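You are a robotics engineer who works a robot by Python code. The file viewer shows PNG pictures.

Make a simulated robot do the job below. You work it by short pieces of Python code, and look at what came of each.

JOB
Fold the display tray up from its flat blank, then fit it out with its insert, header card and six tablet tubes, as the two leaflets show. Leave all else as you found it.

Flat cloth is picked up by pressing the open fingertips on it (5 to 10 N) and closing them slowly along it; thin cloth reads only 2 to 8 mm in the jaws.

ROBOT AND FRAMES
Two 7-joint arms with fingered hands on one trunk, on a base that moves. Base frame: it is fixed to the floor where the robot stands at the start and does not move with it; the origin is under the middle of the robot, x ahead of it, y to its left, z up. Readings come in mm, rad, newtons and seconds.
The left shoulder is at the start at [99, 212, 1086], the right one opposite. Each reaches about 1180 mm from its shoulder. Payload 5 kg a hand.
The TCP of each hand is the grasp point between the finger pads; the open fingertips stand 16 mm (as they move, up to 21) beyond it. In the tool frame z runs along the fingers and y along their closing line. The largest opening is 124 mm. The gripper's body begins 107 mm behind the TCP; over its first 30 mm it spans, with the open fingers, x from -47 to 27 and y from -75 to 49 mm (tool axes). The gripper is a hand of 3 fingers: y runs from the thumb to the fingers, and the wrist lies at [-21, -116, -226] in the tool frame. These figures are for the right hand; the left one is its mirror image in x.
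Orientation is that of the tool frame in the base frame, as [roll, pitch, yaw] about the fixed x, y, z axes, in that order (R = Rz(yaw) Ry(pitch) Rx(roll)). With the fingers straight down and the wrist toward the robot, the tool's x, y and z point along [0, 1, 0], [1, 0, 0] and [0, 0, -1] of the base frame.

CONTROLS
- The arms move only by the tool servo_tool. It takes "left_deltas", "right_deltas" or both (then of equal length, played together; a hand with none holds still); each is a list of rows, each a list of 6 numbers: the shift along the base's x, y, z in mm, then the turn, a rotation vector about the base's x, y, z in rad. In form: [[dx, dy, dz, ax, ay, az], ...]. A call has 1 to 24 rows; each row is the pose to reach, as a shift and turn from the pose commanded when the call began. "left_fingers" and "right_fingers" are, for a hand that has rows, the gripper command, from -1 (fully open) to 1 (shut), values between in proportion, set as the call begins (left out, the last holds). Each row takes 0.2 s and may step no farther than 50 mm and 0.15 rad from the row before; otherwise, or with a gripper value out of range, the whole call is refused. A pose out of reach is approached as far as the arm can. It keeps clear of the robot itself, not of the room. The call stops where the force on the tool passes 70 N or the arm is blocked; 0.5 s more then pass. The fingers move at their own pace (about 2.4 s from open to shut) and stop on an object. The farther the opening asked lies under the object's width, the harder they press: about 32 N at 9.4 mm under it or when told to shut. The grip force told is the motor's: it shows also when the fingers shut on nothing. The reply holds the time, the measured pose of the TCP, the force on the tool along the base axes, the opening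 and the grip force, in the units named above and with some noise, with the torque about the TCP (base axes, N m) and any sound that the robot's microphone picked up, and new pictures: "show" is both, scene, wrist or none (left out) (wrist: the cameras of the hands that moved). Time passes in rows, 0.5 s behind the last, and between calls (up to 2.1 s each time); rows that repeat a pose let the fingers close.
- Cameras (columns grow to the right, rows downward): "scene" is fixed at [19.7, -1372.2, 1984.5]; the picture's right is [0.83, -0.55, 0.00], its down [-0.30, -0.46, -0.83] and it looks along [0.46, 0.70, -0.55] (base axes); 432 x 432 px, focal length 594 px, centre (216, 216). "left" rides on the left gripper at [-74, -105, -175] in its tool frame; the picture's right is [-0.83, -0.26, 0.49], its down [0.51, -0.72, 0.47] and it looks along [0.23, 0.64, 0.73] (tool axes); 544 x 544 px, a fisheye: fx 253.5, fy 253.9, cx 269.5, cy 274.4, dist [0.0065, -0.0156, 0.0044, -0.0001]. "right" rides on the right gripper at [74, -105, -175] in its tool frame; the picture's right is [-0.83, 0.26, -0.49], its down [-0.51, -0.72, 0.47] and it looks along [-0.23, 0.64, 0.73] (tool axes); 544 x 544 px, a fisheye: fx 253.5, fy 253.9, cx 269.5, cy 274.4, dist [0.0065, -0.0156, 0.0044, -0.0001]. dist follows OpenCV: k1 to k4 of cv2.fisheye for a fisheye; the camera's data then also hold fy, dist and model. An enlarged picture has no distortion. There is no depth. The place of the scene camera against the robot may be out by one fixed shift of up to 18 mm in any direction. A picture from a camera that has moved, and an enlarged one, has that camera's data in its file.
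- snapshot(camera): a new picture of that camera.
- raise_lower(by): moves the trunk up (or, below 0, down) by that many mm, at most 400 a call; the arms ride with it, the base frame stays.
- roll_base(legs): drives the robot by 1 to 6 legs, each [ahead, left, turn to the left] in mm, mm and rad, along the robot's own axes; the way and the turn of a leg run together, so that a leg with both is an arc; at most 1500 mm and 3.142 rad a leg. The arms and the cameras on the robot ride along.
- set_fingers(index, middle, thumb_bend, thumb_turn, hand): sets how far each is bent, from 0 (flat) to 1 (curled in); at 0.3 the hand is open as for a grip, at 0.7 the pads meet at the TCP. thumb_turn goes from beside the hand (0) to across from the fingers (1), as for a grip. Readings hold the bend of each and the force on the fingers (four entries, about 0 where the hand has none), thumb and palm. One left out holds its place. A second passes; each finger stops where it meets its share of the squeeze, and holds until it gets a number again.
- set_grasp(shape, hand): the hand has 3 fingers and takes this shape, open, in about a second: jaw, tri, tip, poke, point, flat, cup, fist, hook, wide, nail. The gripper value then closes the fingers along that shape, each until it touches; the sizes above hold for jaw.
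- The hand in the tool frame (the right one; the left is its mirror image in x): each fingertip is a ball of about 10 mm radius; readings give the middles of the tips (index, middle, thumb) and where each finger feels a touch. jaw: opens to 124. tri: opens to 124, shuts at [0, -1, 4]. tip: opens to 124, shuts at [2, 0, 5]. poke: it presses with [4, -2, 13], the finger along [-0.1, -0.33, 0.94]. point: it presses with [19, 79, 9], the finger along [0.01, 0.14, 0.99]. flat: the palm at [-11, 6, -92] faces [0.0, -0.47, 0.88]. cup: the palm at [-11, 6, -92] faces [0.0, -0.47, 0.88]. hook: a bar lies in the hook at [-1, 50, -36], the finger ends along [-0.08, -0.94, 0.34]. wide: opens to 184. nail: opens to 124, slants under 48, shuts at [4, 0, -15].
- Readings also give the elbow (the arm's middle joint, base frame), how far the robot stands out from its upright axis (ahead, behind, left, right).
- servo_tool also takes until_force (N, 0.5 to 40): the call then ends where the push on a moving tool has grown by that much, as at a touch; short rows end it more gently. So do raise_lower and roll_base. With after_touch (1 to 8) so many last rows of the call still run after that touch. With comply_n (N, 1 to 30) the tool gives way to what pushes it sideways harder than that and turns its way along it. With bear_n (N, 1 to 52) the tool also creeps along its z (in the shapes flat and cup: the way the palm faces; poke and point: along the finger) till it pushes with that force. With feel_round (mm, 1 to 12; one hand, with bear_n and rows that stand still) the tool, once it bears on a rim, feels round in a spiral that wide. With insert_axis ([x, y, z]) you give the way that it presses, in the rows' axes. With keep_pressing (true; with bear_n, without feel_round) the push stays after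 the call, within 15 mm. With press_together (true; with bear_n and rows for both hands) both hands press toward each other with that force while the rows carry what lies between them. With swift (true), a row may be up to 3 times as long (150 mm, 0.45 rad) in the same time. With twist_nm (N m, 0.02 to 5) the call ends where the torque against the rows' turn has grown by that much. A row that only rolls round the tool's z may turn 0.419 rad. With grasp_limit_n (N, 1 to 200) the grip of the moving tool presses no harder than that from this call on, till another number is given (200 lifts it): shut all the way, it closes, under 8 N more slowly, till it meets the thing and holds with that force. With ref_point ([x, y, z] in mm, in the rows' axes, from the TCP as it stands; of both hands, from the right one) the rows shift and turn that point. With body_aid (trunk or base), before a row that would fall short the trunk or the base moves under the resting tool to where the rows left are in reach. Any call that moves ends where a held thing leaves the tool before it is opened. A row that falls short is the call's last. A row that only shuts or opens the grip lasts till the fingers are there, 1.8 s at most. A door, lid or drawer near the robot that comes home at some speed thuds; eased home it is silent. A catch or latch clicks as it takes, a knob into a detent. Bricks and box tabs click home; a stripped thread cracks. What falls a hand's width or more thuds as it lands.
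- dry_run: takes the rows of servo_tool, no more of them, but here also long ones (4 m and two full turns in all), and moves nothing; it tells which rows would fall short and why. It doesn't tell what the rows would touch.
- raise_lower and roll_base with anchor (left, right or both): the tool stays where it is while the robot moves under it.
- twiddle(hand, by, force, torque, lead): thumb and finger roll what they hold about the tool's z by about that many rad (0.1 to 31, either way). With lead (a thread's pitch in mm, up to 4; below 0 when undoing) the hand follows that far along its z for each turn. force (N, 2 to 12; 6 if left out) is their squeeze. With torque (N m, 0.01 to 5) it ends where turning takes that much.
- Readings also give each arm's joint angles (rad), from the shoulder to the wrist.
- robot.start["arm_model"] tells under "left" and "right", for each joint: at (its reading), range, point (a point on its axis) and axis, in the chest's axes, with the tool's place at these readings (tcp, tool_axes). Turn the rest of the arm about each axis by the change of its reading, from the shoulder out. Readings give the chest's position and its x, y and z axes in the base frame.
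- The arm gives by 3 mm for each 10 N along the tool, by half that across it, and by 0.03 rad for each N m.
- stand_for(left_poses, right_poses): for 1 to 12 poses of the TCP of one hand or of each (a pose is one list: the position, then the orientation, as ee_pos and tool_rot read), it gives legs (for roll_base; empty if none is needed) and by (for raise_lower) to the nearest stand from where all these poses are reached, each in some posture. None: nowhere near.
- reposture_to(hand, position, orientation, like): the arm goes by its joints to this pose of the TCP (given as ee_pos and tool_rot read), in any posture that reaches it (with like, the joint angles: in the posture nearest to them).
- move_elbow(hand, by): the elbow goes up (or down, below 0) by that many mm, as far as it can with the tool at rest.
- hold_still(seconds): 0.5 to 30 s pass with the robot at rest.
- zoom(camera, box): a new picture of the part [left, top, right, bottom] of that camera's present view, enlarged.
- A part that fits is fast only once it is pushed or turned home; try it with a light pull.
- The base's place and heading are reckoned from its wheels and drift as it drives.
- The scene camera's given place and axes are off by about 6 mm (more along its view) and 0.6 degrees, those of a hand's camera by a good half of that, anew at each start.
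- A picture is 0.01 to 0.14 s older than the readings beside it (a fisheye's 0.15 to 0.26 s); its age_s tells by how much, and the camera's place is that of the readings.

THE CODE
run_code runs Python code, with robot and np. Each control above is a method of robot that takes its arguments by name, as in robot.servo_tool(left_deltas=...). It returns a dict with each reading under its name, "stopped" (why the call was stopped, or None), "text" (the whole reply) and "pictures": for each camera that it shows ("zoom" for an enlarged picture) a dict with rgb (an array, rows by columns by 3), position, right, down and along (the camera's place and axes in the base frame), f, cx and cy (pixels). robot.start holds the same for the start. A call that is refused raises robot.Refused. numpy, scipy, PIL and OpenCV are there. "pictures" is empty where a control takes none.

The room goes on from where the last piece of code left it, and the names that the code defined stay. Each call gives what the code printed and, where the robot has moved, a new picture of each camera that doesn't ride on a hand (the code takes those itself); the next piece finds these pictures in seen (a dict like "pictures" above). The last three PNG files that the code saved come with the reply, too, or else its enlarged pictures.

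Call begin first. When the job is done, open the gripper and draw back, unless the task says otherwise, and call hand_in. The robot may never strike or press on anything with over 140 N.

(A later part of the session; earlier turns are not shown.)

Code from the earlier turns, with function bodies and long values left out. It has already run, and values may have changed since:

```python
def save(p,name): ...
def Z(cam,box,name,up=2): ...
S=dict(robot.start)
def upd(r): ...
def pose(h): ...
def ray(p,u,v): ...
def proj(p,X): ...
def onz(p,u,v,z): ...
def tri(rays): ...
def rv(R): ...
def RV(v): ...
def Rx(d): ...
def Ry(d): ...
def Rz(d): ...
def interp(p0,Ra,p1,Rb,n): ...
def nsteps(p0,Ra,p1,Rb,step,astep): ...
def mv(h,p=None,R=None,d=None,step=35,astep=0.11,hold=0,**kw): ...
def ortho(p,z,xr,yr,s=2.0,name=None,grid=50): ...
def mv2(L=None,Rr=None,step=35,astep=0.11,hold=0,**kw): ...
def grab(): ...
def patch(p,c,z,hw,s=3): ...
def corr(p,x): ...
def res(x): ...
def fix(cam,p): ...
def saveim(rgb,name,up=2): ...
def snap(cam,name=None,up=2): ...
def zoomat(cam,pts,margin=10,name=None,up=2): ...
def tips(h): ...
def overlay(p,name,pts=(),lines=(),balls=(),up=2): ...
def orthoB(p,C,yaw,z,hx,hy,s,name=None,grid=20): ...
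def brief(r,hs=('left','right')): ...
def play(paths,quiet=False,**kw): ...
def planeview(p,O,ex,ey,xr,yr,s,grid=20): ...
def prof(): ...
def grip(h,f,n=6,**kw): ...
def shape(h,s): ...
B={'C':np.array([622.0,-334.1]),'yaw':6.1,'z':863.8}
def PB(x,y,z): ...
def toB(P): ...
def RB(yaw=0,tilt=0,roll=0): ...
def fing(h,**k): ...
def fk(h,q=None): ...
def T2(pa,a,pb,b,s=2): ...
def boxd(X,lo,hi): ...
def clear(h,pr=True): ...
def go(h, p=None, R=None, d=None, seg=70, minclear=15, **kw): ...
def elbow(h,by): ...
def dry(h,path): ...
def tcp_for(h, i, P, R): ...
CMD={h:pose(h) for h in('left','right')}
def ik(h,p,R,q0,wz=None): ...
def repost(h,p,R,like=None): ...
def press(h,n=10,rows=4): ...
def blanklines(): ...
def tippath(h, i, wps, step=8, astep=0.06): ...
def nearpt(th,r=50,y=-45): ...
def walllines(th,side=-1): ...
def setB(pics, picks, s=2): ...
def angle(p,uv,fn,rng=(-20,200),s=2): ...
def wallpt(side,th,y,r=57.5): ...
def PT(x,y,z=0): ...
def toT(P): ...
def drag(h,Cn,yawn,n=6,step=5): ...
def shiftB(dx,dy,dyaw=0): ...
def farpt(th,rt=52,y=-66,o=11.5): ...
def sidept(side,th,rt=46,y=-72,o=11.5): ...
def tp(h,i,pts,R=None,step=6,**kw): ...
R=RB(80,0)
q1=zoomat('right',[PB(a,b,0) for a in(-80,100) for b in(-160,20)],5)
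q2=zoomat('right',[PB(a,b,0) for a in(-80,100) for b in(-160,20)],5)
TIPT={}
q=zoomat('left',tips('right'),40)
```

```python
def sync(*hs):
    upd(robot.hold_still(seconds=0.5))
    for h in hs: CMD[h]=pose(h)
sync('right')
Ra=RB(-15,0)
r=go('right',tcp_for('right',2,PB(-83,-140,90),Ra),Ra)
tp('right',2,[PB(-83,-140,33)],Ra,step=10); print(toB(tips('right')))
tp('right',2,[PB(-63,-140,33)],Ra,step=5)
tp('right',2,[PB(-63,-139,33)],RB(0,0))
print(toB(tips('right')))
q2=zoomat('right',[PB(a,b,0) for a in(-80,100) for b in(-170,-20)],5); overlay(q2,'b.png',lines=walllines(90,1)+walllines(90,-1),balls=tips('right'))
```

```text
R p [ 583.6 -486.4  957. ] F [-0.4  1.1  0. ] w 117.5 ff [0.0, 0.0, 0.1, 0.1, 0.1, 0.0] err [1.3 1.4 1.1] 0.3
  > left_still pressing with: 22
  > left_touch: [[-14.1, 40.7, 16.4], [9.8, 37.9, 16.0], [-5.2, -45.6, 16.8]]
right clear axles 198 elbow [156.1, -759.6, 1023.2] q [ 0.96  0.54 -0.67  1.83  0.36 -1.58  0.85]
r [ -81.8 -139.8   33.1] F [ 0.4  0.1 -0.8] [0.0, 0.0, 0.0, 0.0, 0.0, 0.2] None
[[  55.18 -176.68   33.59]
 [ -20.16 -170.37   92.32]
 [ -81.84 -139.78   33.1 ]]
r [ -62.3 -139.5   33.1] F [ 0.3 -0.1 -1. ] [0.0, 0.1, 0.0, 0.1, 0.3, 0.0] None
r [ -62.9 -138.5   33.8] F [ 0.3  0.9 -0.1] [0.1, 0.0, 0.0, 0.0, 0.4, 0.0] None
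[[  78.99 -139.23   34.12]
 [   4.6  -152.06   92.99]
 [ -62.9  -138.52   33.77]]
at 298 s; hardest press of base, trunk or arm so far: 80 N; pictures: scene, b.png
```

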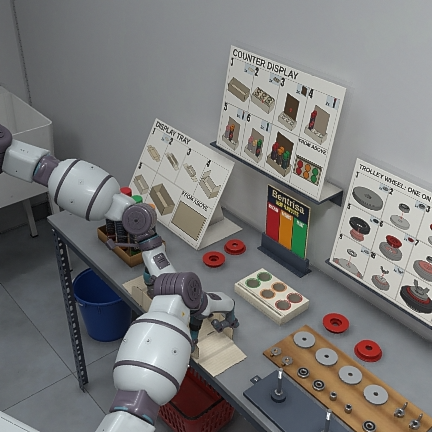

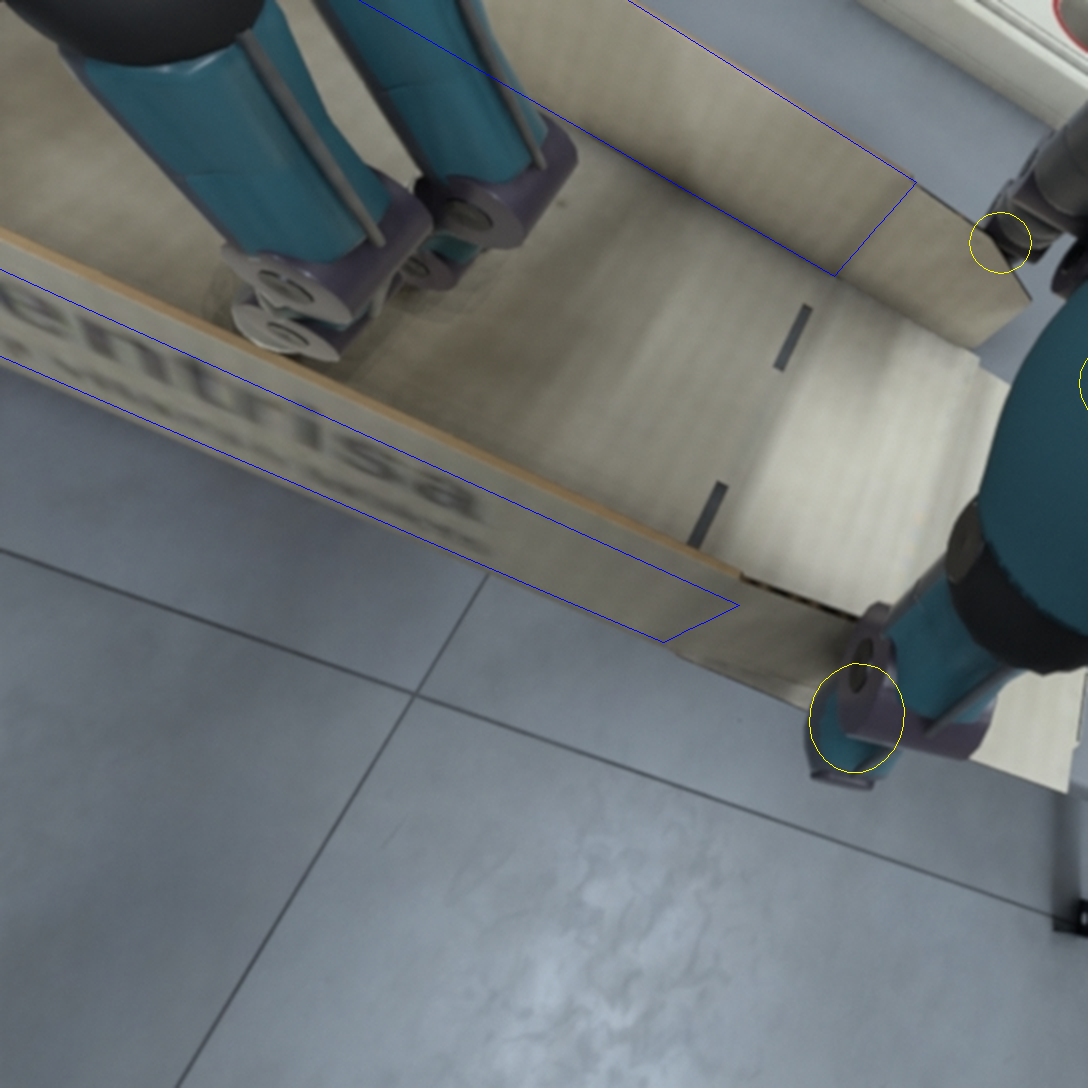

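```python
def f_of(xb): return float(np.interp(xb,[16.8,22.1,32,40.3,57.4,71.2],[0.8,0.6,0.3,0,-0.5,-1]))
def earstep(h,end,al,roll,z=33,rt=36,n=4):
    a=np.radians(al); xb=59-rt*np.sin(a)+11.5*np.cos(a); yb=99+rt*np.cos(a)+11.5*np.sin(a)
    R=RB(0,0,-end*roll); p=PB(0,end*yb,z)-R@[0,0,4]
    p0,Ra=CMD[h]; path=interp(p0,Ra,p,R,max(n,nsteps(p0,Ra,p,R,6,0.06)))
    r=play({h:path},quiet=True,**{h+'_fingers':f_of(xb)})
    t=toB(tips(h)); print(al,t[0].round(),t[2].round(),'F',np.array(S[h+'_ft_force']),S[h+'_finger forces']); return r
for al,ro in[(10,0),(25,0),(40,0),(55,5),(70,12),(90,20)]: earstep('right',-1,al,ro)
q2=zoomat('right',[PB(a,b,0) for a in(-80,100) for b in(-170,-20)],5); overlay(q2,'b.png',lines=walllines(90,1)+walllines(90,-1),balls=tips('right'))
q=zoomat('left',[PB(a,b,z) for a in(-80,60) for b in(-170,-50) for z in(0,80)],5); overlay(q,'a.png',balls=tips('right'))
```

```text
10 [  54. -136.   31.] [ -55. -136.   33.] F [-0.5 -1.3 -0.5] [0.3, 0.0, 0.1, 0.0, 0.6, 0.0]
R p [ 596.9 -465.6  902.7] F [0.7 0.3 0.3] w 60.6 ff [0.2, 0.0, 0.0, 0.0, 0.3, 0.1] err [ 2.9 -1.3  1.9] 1.0
STOPPED stopped in row 4 (right hand): the held thing left the tool; the commanded pose is now the measured one
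  > left_mean force: [-4.01, 0.43, 24.71]
  > left_still pressing with: 22
  > left_touch: [[-14.2, 41.2, 16.5], [8.9, 38.1, 16.5], [-5.0, -46.4, 15.1]]
  > right_mean force: [4.6, -1.68, 0.57]
  > stopped in row 4 (right hand): the held thing left the tool; the commanded pose is now the measured one
25 [  49. -139.   35.] [ -36. -138.   35.] F [0.7 0.3 0.3] [0.2, 0.0, 0.0, 0.0, 0.3, 0.1]
R p [ 595.1 -461.1  901.7] F [ 0.8 -0.3  0.2] w 70.6 ff [0.2, 0.0, 0.1, 0.0, 0.2, 0.0] err [1.4 0.7 0.9] 0.2
STOPPED stopped in row 4 (right hand): the held thing left the tool; the commanded pose is now the measured one
  > left_still pressing with: 22
  > left_touch: [[-14.5, 41.0, 16.0], [10.6, 37.9, 16.1], [-4.5, -45.5, 16.3]]
  > stopped in row 4 (right hand): the held thing left the tool; the commanded pose is now the measured one
40 [  49. -133.   33.] [ -43. -134.   35.] F [ 0.8 -0.3  0.2] [0.2, 0.0, 0.1, 0.0, 0.2, 0.0]
R p [ 594.2 -460.7  902.4] F [ 1.3 -0.9  1.5] w 50.4 ff [1.4, 0.0, 0.1, 0.0, 0.0, 0.0] err [ 0.8 -3.4  1.6] 1.1
STOPPED stopped in row 4 (right hand): the held thing left the tool; the commanded pose is now the measured one
  > left_still pressing with: 22
  > left_touch: [[-13.6, 41.1, 15.2], [9.9, 38.2, 15.5], [-4.8, -46.3, 15.5]]
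  > right_touch: [[1.2, 32.7, 6.5], -, -]
  > stopped in row 4 (right hand): the held thing left the tool; the commanded pose is now the measured one
55 [  41. -134.   33.] [ -35. -132.   35.] F [ 1.3 -0.9  1.5] [1.4, 0.0, 0.1, 0.0, 0.0, 0.0]
70 [  33. -122.   33.] [ -13. -123.   37.] F [ 7.1 -0.8 -0.2] [5.8, 0.0, 0.0, 0.1, 0.1, 0.0]
90 [  26. -109.   34.] [ -17. -112.   35.] F [ 1.5 -0.4  1.2] [2.4, 0.0, 0.0, 0.0, 0.0, 0.0]
at 309 s; hardest press of base, trunk or arm so far: 80 N; pictures: scene, b.png, a.png
```

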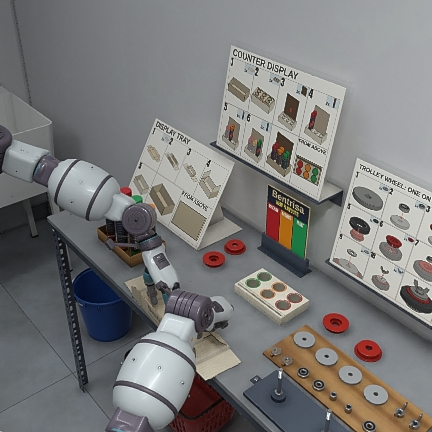

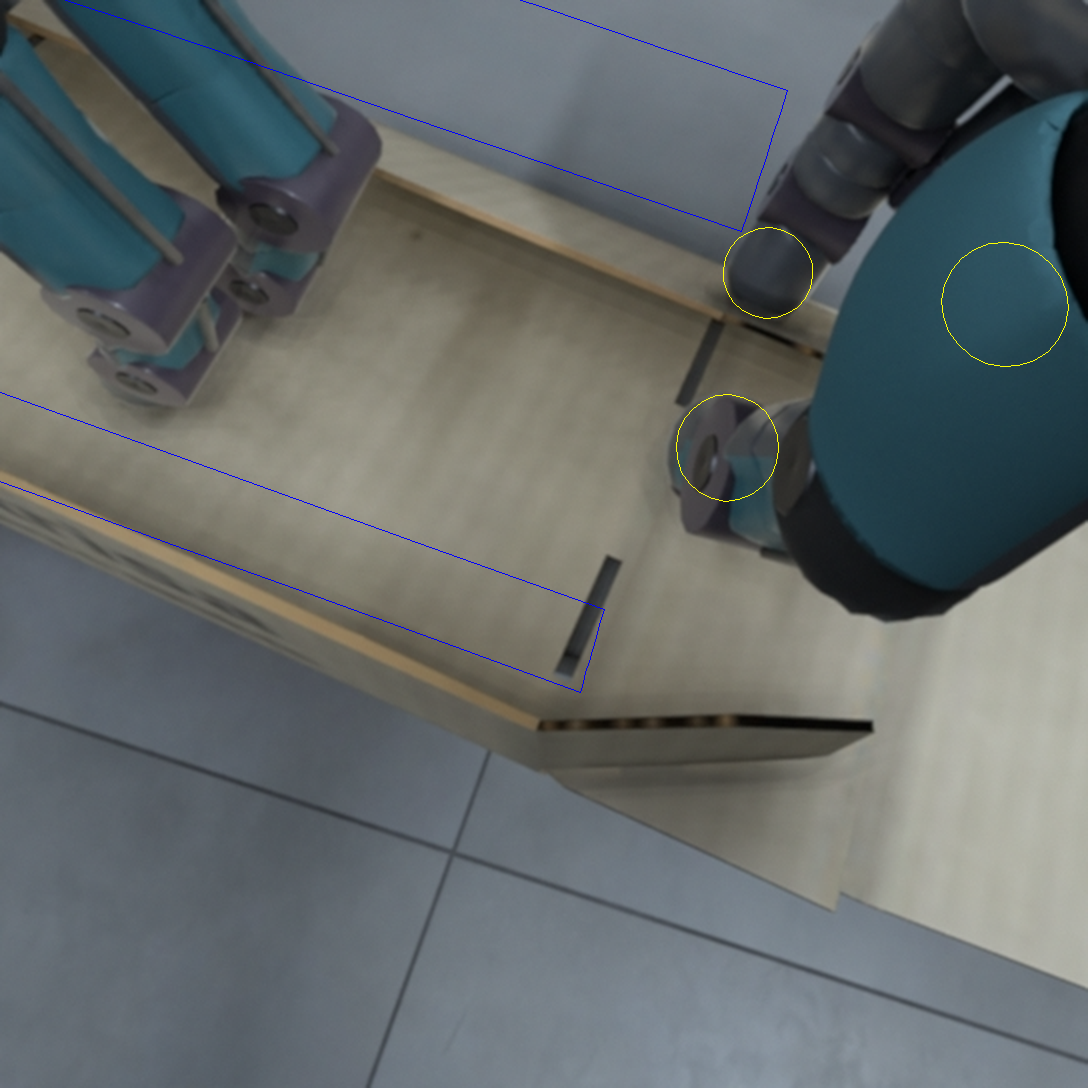

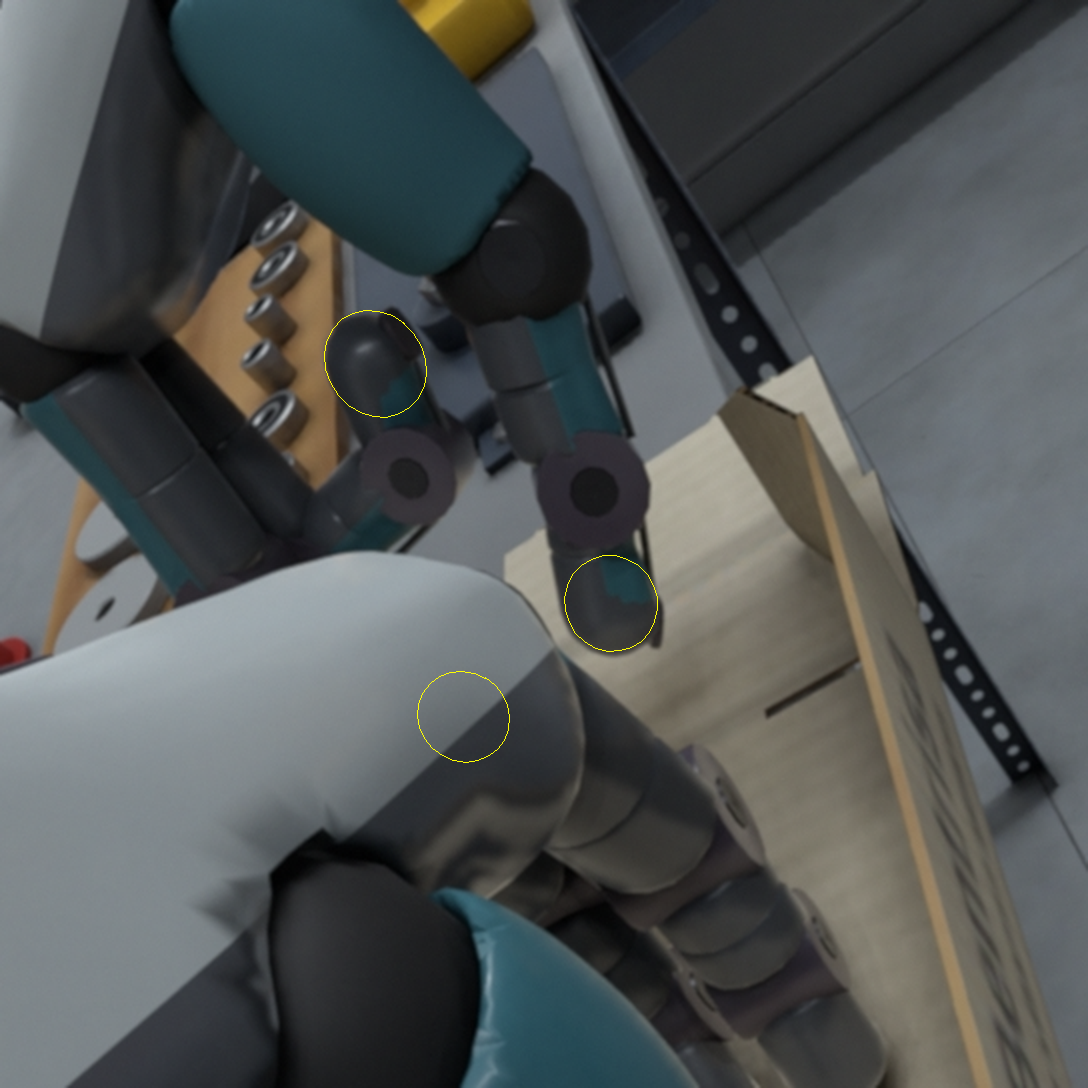

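```python
r=mv('right',d=Rz(B['yaw'])@[12,0,12],step=5,quiet=True)
r=mv('right',d=[0,0,70],step=10)
r=go('right',PB(20,-190,110),RB(65,0),right_fingers=0.5)
q2=zoomat('right',[PB(a,b,0) for a in(-90,100) for b in(-200,20)],5); overlay(q2,'b.png',balls=tips('right'))
q=zoomat('left',[PB(a,b,0) for a in(-80,100) for b in(160,20)],5); overlay(q,'a.png')
```

```text
R p [ 605.3 -439.4  981.3] F [ 0.1 -0.2 -0.7] w 28.0 ff [0.0, 0.0, 0.0, 0.1, 0.0, 0.0] err [ 1.3 -0.6 -1.3] 0.3
  > left_still pressing with: 22
  > left_touch: [[-14.6, 41.3, 16.1], [9.1, 38.2, 15.6], [-5.8, -45.8, 15.9]]
R p [ 618.7 -517.3  971.6] F [0.6 0.5 0.3] w 31.4 ff [0.1, 0.0, 0.1, 0.1, 0.1, 0.0] err [ 0.6 -1.2 -2.2] 0.5
  > left_still pressing with: 22
  > left_touch: [[-14.3, 42.2, 16.0], [9.1, 38.2, 16.1], [-4.7, -45.7, 16.3]]
right clear axles 129 elbow [197.6, -784.8, 1093.1] q [ 1.15  0.6  -0.66  1.4   1.35 -1.39 -0.77]
at 316 s; hardest press of base, trunk or arm so far: 80 N; pictures: scene, b.png, a.png
```

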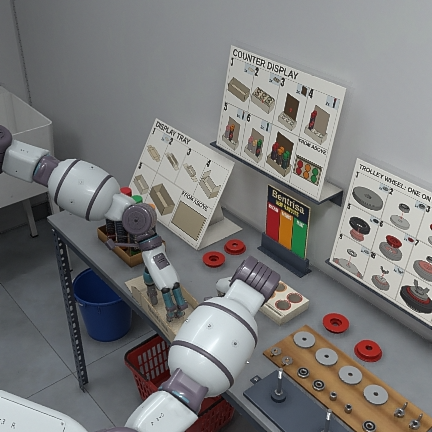

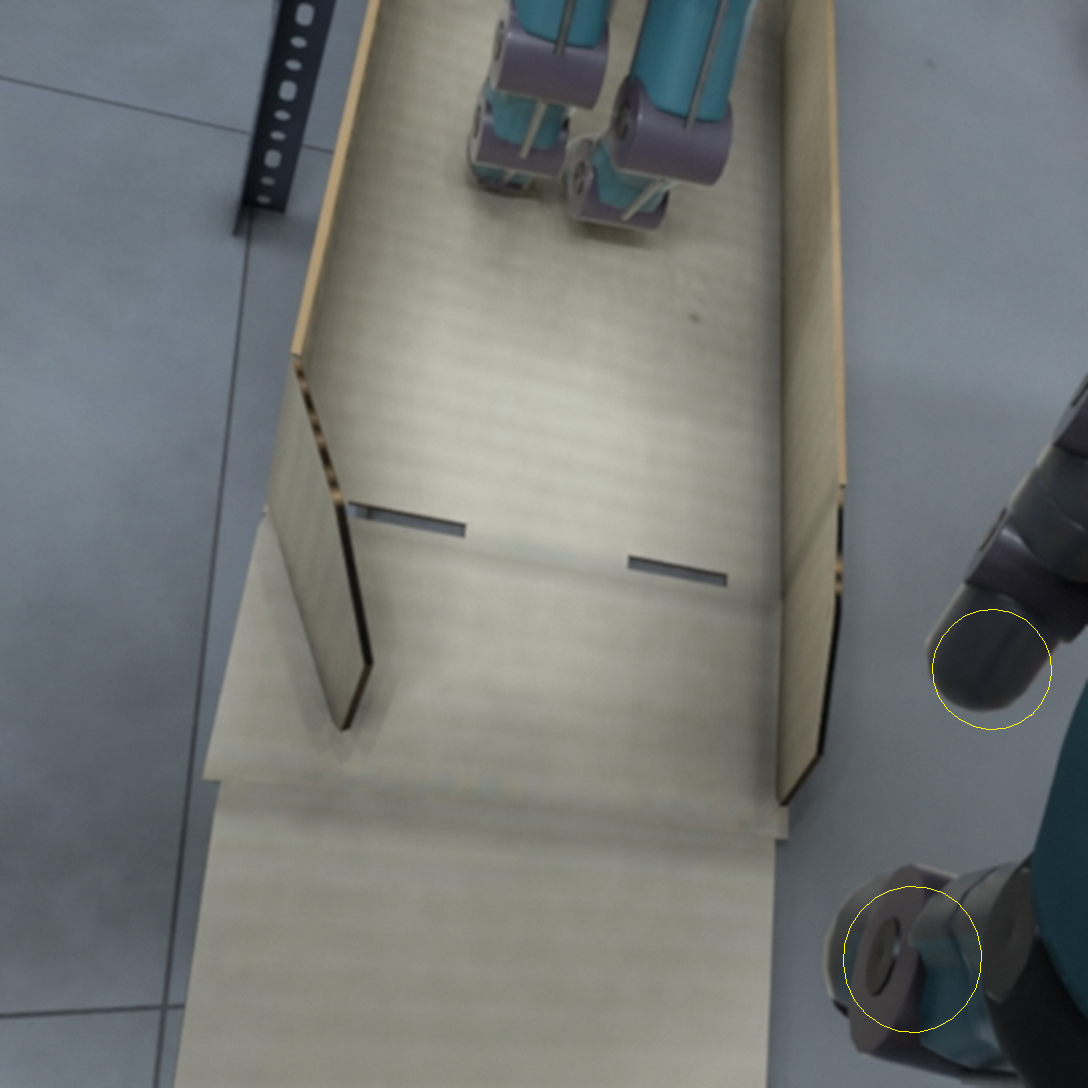

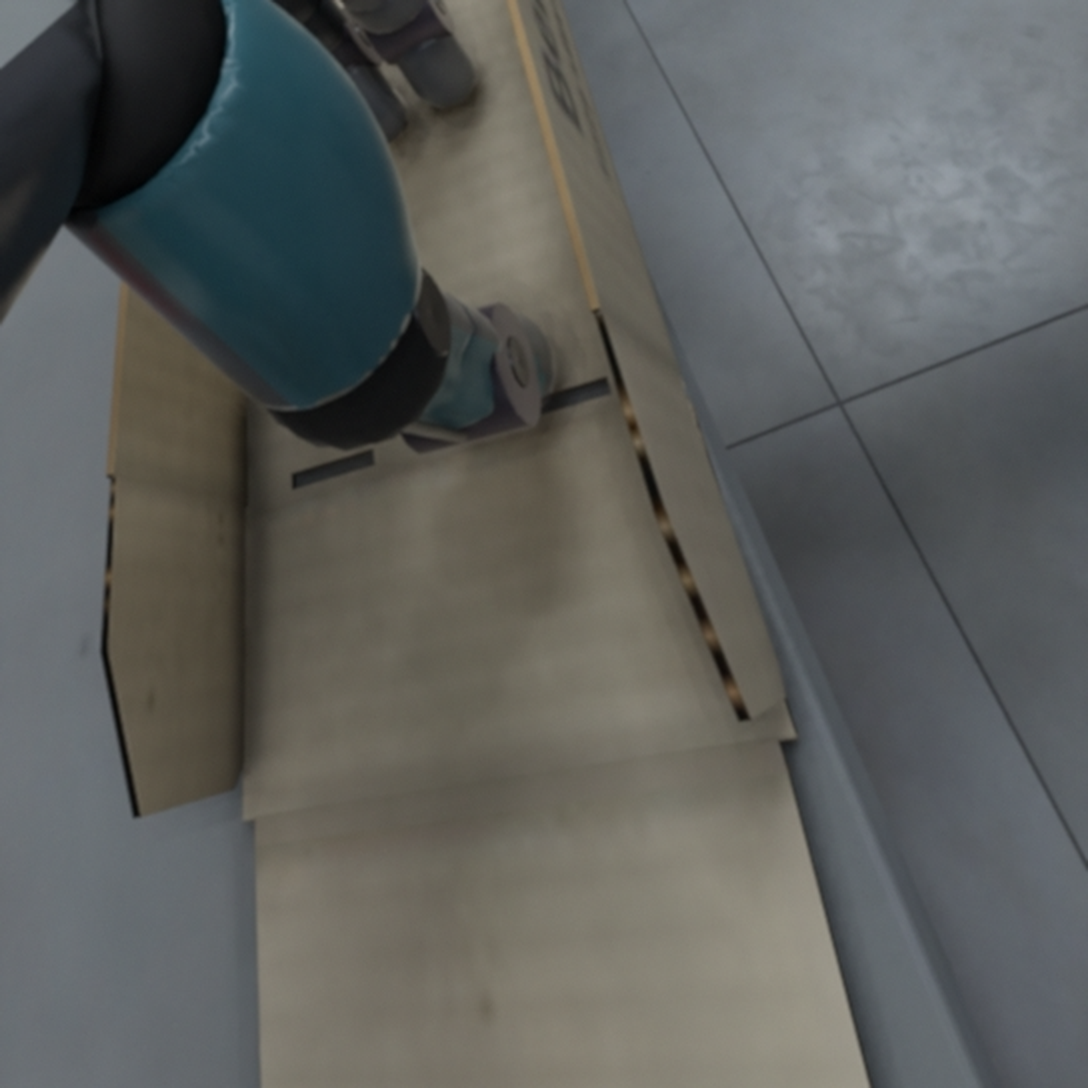

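```python
setB([q,q2],[(1,(678,571),(31.2,-96.7,0)),(1,(465,530),(-19,-96.7,0)),(1,(204,778),(-60,-158.5,0)),(1,(788,839),(60,-158.5,0)),(0,(333,469),(31.2,96.7,0)),(0,(243,820),(60,158.5,0)),(0,(796,737),(-60,158.5,0))])
print(toT(PB(0,0,0)))
for pp,uv in[(q2,(204,778)),(q2,(788,839)),(q2,(220,781)),(q2,(775,840)),(q,(243,820)),(q,(796,737)),(q,(255,820)),(q,(780,741))]: print(toB(onz(pp,uv[0]/2,uv[1]/2,B['z'])))
print(angle(q,(110,477),lambda t:wallpt(1,t,99.5)),angle(q2,(843,484),lambda t:wallpt(1,t,-99.5)),angle(q2,(296,354),lambda t:wallpt(-1,t,-99.5)),angle(q,(596,311),lambda t:wallpt(-1,t,99.5)))
CMD['left']=pose('left')
r=mv('left',d=[0,0,20],step=7); sync('left')
r=go('left',PB(-4,35,100),step=15)
r=go('left',PB(-4,40,100),RB(0,0),left_fingers=0.6)
grip('left',0.6,n=4); print(S['left_fingertips'])
```

```text
B {'C': array([ 576.29, -333.11]), 'yaw': np.float64(0.028233369502973477), 'z': 863.8} res [  7.  -3.   8.  -9.  -0. -20.   1.  -2.  -0.  -8.  -0. -13.   4.  -7.]
[45.16  5.47  0.  ]
[ -59.13 -162.24    0.  ]
[  59.68 -158.96    0.  ]
[ -56.37 -162.42    0.  ]
[  56.51 -159.59    0.  ]
[ 59.98 160.54   0.  ]
[-58.99 159.38   0.  ]
[ 56.75 160.79   0.  ]
[-56.16 159.6    0.  ]
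(np.float64(101.5), np.float64(10.6)) (np.float64(103.5), np.float64(1.3)) (np.float64(85.0), np.float64(18.7)) (np.float64(87.5), np.float64(5.1))
L p [ 557.6 -281.6  885.2] F [-0.6  0.5 -0.6] w 62.4 ff [0.0, 0.1, 0.1, 0.1, 0.0, 0.0] err [  0.5   2.7 -12.4] 0.4
L p [ 569.9 -298.7  963.3] F [-0.6 -1.2 -0.7] w 62.4 ff [0.0, 0.1, 0.0, 0.1, 0.0, 0.0] err [-2.4 -0.6 -0.5] 0.1
left clear tubes 111 elbow [285.5, 130.2, 1306.6] q [ 1.81  0.6  -1.82  1.49  2.01 -0.78 -0.77]
L p [ 572.6 -293.5  965.5] F [-0.1  0.  -0.6] w 25.1 ff [0.0, 0.0, 0.0, 0.0, 0.1, 0.0] err [ 0.3 -0.4  1.7] 0.2
left clear tubes 194 elbow [298.5, 100.5, 1363.3] q [ 1.95  0.53 -2.01  1.81  0.85 -1.07  1.58]
L p [ 572.2 -293.6  965.1] F [-0.4  0.4 -0.6] w 25.1 ff [0.0, 0.1, 0.1, 0.0, 0.0, 0.0] err [-0.1 -0.5  1.3] 0.1
  > left_mean force: [-0.38, 0.19, -0.37]
  > right_mean force: [-0.14, 0.33, 0.06]
[[-8.0, 21.1, 5.3], [15.2, 21.9, 5.1], [0.4, -23.4, 3.3]]
at 328 s; hardest press of base, trunk or arm so far: 80 N; pictures: scene
```

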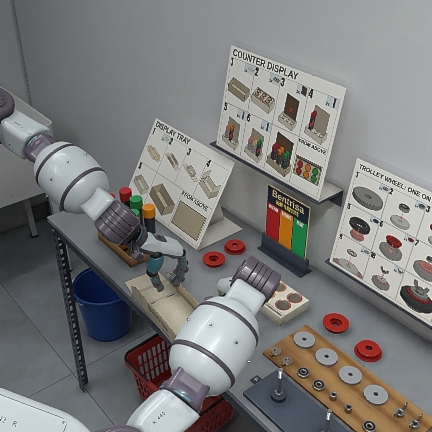

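```python
sync('left')
r=mv('left',PB(-4,40,60),step=10)
r=mv('left',PB(-4,40,17),step=4)
press('left',18)
q2=zoomat('right',[PB(a,b,0) for a in(-90,100) for b in(-170,60)],5); overlay(q2,'b.png',lines=walllines(90,1)+walllines(90,-1),balls=tips('left'))
q=zoomat('left',[PB(a,b,z) for a in(-80,100) for b in(-170,60) for z in (0,57)],5); overlay(q,'a.png',lines=walllines(90,1)+walllines(90,-1))
```

```text
L p [ 570.9 -293.8  922.2] F [ 0.6 -0.7  0.6] w 25.1 ff [0.0, 0.0, 0.1, 0.1, 0.0, 0.0] err [-1.4 -0.7 -1.6] 0.0
L p [ 572.3 -293.1  879.7] F [1.2 0.5 0. ] w 24.9 ff [0.1, 0.1, 0.1, 0.1, 0.0, 0.0] err [ 0.   0.  -1.1] 0.0
L p [ 570.1 -294.3  878.4] F [-1.8  1.6 19. ] w 23.8 ff [1.6, 0.0, 0.0, 0.0, 17.8, 0.0] err [-2.2 -1.2 -2.4] 0.6
  > left_mean force: [-0.66, 1.68, 13.76]
  > left_still pressing with: 18
  > left_touch: [[-14.3, 22.9, 15.7], -, [-3.6, -26.5, 16.1]]
  > right_mean force: [-0.03, 0.05, 0.27]
at 334 s; hardest press of base, trunk or arm so far: 80 N; pictures: scene, b.png, a.png
```

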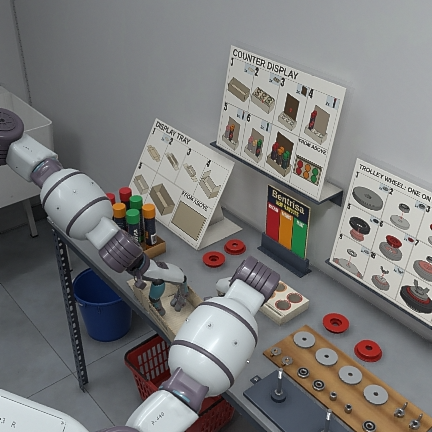

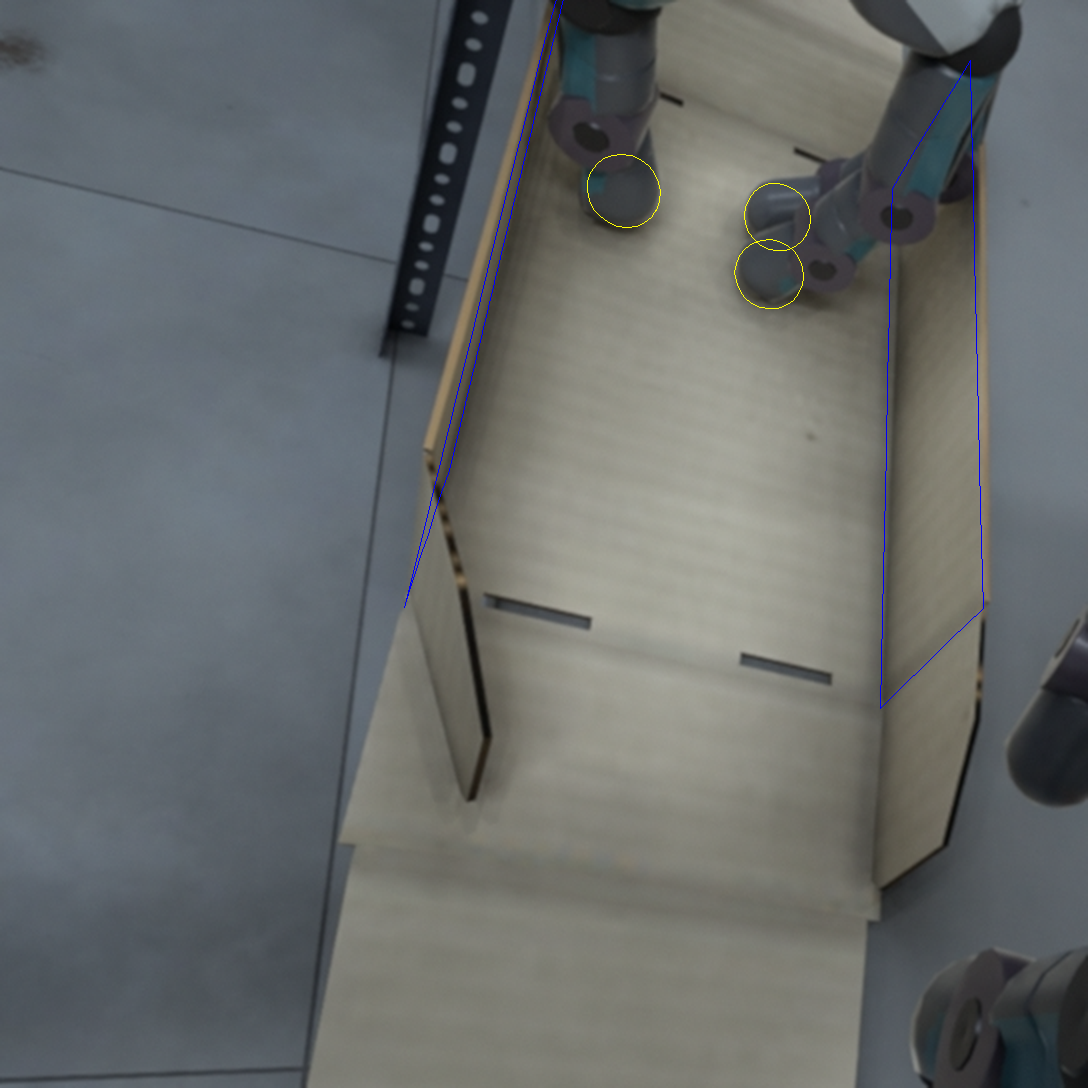

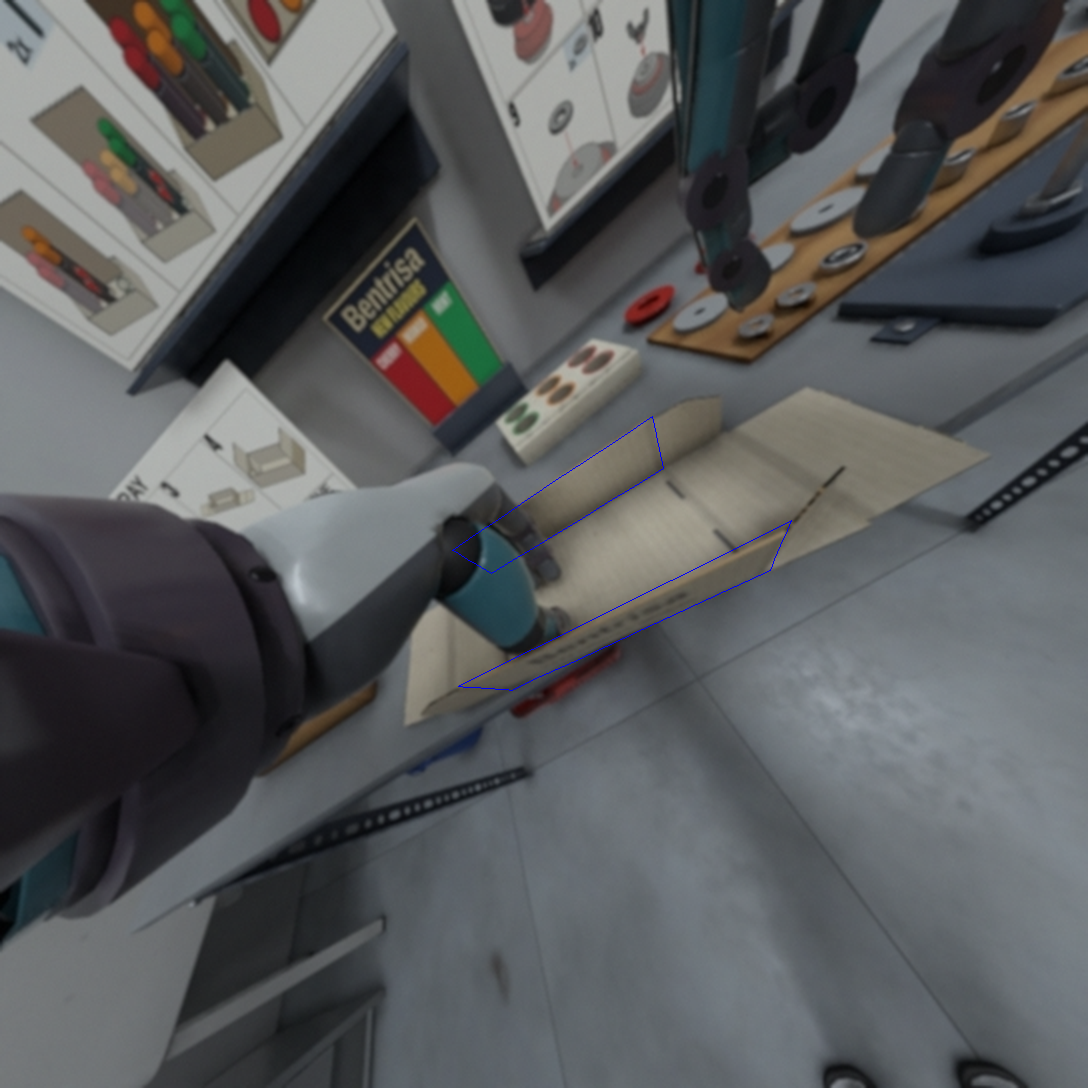

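```python
setB([q2],[(0,(786,669),(31.2,-96.7,0)),(0,(537,611),(-31.2,-96.7,0)),(0,(683,103),(-19,96.7,0)),(0,(795,150),(19,96.7,0))])
def earpt(side,end,al,rt=38,z=30,o=11.5):
    a=np.radians(al); return PB(side*(59.5-rt*np.sin(a)+o*np.cos(a)),end*(99.5+rt*np.cos(a)+o*np.sin(a)),z)
def earlines(side,end,al):
    H=lambda r,z:earpt(side,end,al,r,z,0)
    P=[H(0,2),H(49,2),H(54,7),H(54,40),H(29,55),H(0,55),H(0,2)]; return list(zip(P[:-1],P[1:]))
grip('right',-0.2,n=6,quiet=True); sync('right'); print(S['right_fingertips'])
NOM={'right':np.array(S['right_fingertips']),'left':np.array(S['left_fingertips'])}
def tippath(h,i,wps,step=8,astep=0.06):
    t=NOM[h][i]; p0,Ra=CMD[h]; P0=p0+Ra@t; out=[]
    for P,R in wps:
        for P_,R_ in interp(P0,Ra,np.array(P),R,nsteps(P0,Ra,np.array(P),R,step,astep)): out.append((P_-R_@t,R_))
        P0,Ra=np.array(P),R
    return out
R=RB(82,0)
tp('right',0,[earpt(1,-1,-12,z=100)],R,step=15); clear('right')
tp('right',0,[earpt(1,-1,-12)],R,step=10); clear('right')
for als in[(0,10,20),(30,40,50),(60,70,80,90)]:
    r=tp('right',0,[earpt(1,-1,a) for a in als],R,step=4)
    if np.linalg.norm(S['right_ft_force'])>5: break
q2=zoomat('right',[PB(a,b,0) for a in(-90,100) for b in(-170,0)],5); overlay(q2,'b.png',lines=earlines(1,-1,90),balls=tips('right'))
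q=zoomat('left',[PB(a,b,z) for a in(-60,80) for b in(-160,-60) for z in (0,57)],5); overlay(q,'a.png',lines=earlines(1,-1,90))
```

```text
B {'C': array([ 578.55, -330.38]), 'yaw': np.float64(-0.9375681624300349), 'z': 863.8} res [-0.  0.  0. -0. -0.  0. -0.  0.]
[[-0.7, 46.7, 5.9], [-13.4, -4.9, -56.8], [0.2, -48.5, 4.3]]
r [  79.  -133.9   99.2] F [-0.2 -0.2  0.6] [0.0, 0.0, 0.1, 0.1, 0.1, 0.0] None
right clear axles 118 elbow [232.9, -750.8, 1117.3] q [ 1.26  0.52 -0.7   1.18  1.44 -1.48 -1.03]
r [  77.8 -134.7   29.6] F [-0.5 -0.5  0.3] [0.0, 0.0, 0.1, 0.0, 0.0, 0.1] None
right clear axles 62 elbow [224.7, -740.3, 1090.2] q [ 1.2   0.49 -0.71  1.12  1.41 -1.41 -1.11]
r [  58.2 -139.9   29.8] F [ 0.8 -0.3  0.3] [0.8, 0.0, 0.0, 0.1, 0.1, 0.0] [[10.6, 56.7, -13.1], None, None]
r [  37.9 -133.7   28.4] F [ 0.8 -0.5  0.1] [0.7, 0.0, 0.0, 0.1, 0.1, 0.0] [[8.2, 62.0, -12.7], None, None]
r [  21.6 -111.9   28.8] F [-1.1  0.4  0.4] [0.6, 0.1, 0.0, 0.1, 0.1, 0.0] [[0.4, 62.4, -9.4], None, None]
at 346 s; hardest press of base, trunk or arm so far: 80 N; pictures: scene, b.png, a.png
```

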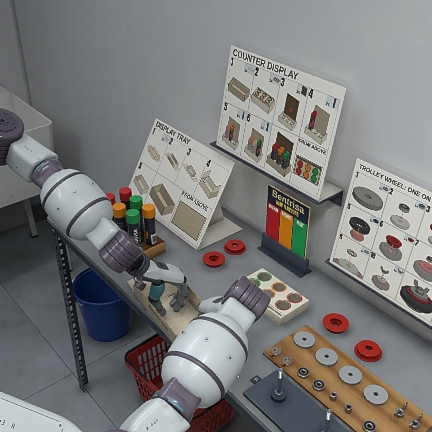

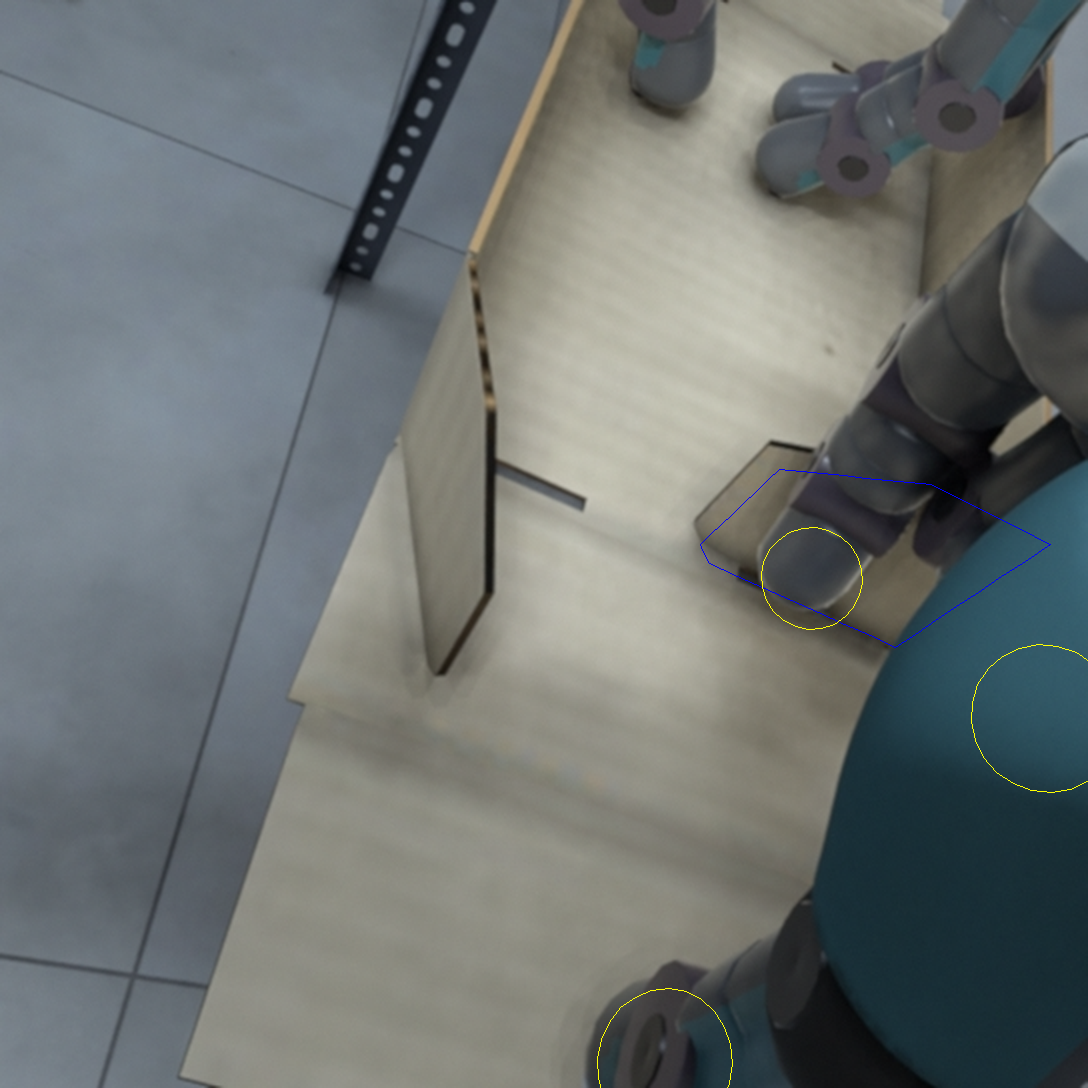

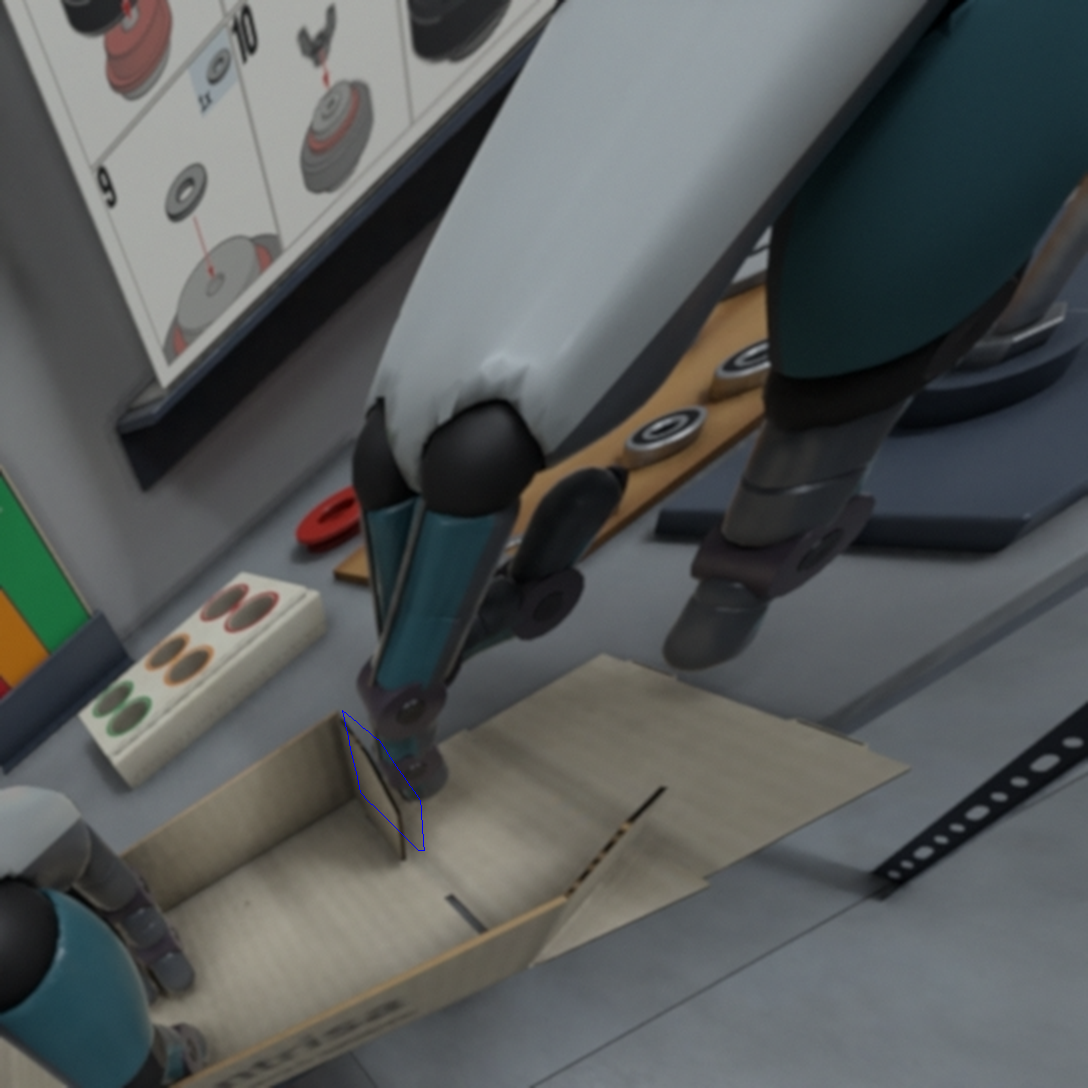

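```python
tp('right',0,[earpt(1,-1,a) for a in(100,106,112)],R,step=4); upd(robot.hold_still(seconds=5))
q=zoomat('left',[PB(a,b,z) for a in(-60,80) for b in(-160,-60) for z in (0,57)],5); overlay(q,'a.png',lines=earlines(1,-1,120))
tp('right',0,[earpt(1,-1,a) for a in(95,75,60)]+[earpt(1,-1,60,z=80),earpt(-1,-1,5,z=80)],R,step=10)
q=zoomat('left',[PB(a,b,z) for a in(-60,80) for b in(-160,-60) for z in (0,57)],5); overlay(q,'b.png',lines=earlines(1,-1,90)+earlines(-1,-1,30))
tp('right',0,[earpt(-1,-1,5)],R,step=10)
for als in[(20,30,40,50),(60,70,80,90),(100,106,112)]:
    r=tp('right',0,[earpt(-1,-1,a) for a in als],R,step=4)
    if np.linalg.norm(S['right_ft_force'])>5: break
upd(robot.hold_still(seconds=5))
q2=zoomat('right',[PB(a,b,0) for a in(-90,100) for b in(-170,0)],5); overlay(q2,'c.png',lines=earlines(-1,-1,120)+earlines(1,-1,90),balls=tips('right'))
```

```text
r [ 18.7 -96.5  30.4] F [ 0.3 -0.2  0.7] [0.6, 0.1, 0.1, 0.0, 0.0, 0.0] [[-4.2, 61.8, -8.1], None, None]
r [ -67.5 -137.3   78.1] F [ 0.5 -0.7  0. ] [0.0, 0.0, 0.0, 0.0, 0.1, 0.0] None
r [ -67.2 -137.8   29.4] F [-0.1  0.4  0.5] [0.0, 0.0, 0.1, 0.0, 0.1, 0.0] None
r [ -36.4 -133.4   30. ] F [-0.1  0.6  0.1] [0.4, 0.0, 0.0, 0.0, 0.0, 0.1] [[-2.0, 62.9, -15.2], None, None]
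r [ -21.5 -111.7   31.4] F [ 0.1 -1.1  0.3] [0.4, 0.0, 0.0, 0.1, 0.0, 0.0] [[5.2, 63.4, -13.6], None, None]
r [-19.7 -96.6  32.3] F [ 0.3 -0.7  0.2] [0.5, 0.0, 0.0, 0.0, 0.1, 0.1] [[7.6, 60.5, -12.8], None, None]
at 370 s; hardest press of base, trunk or arm so far: 80 N; pictures: scene, a.png, b.png, c.png
```

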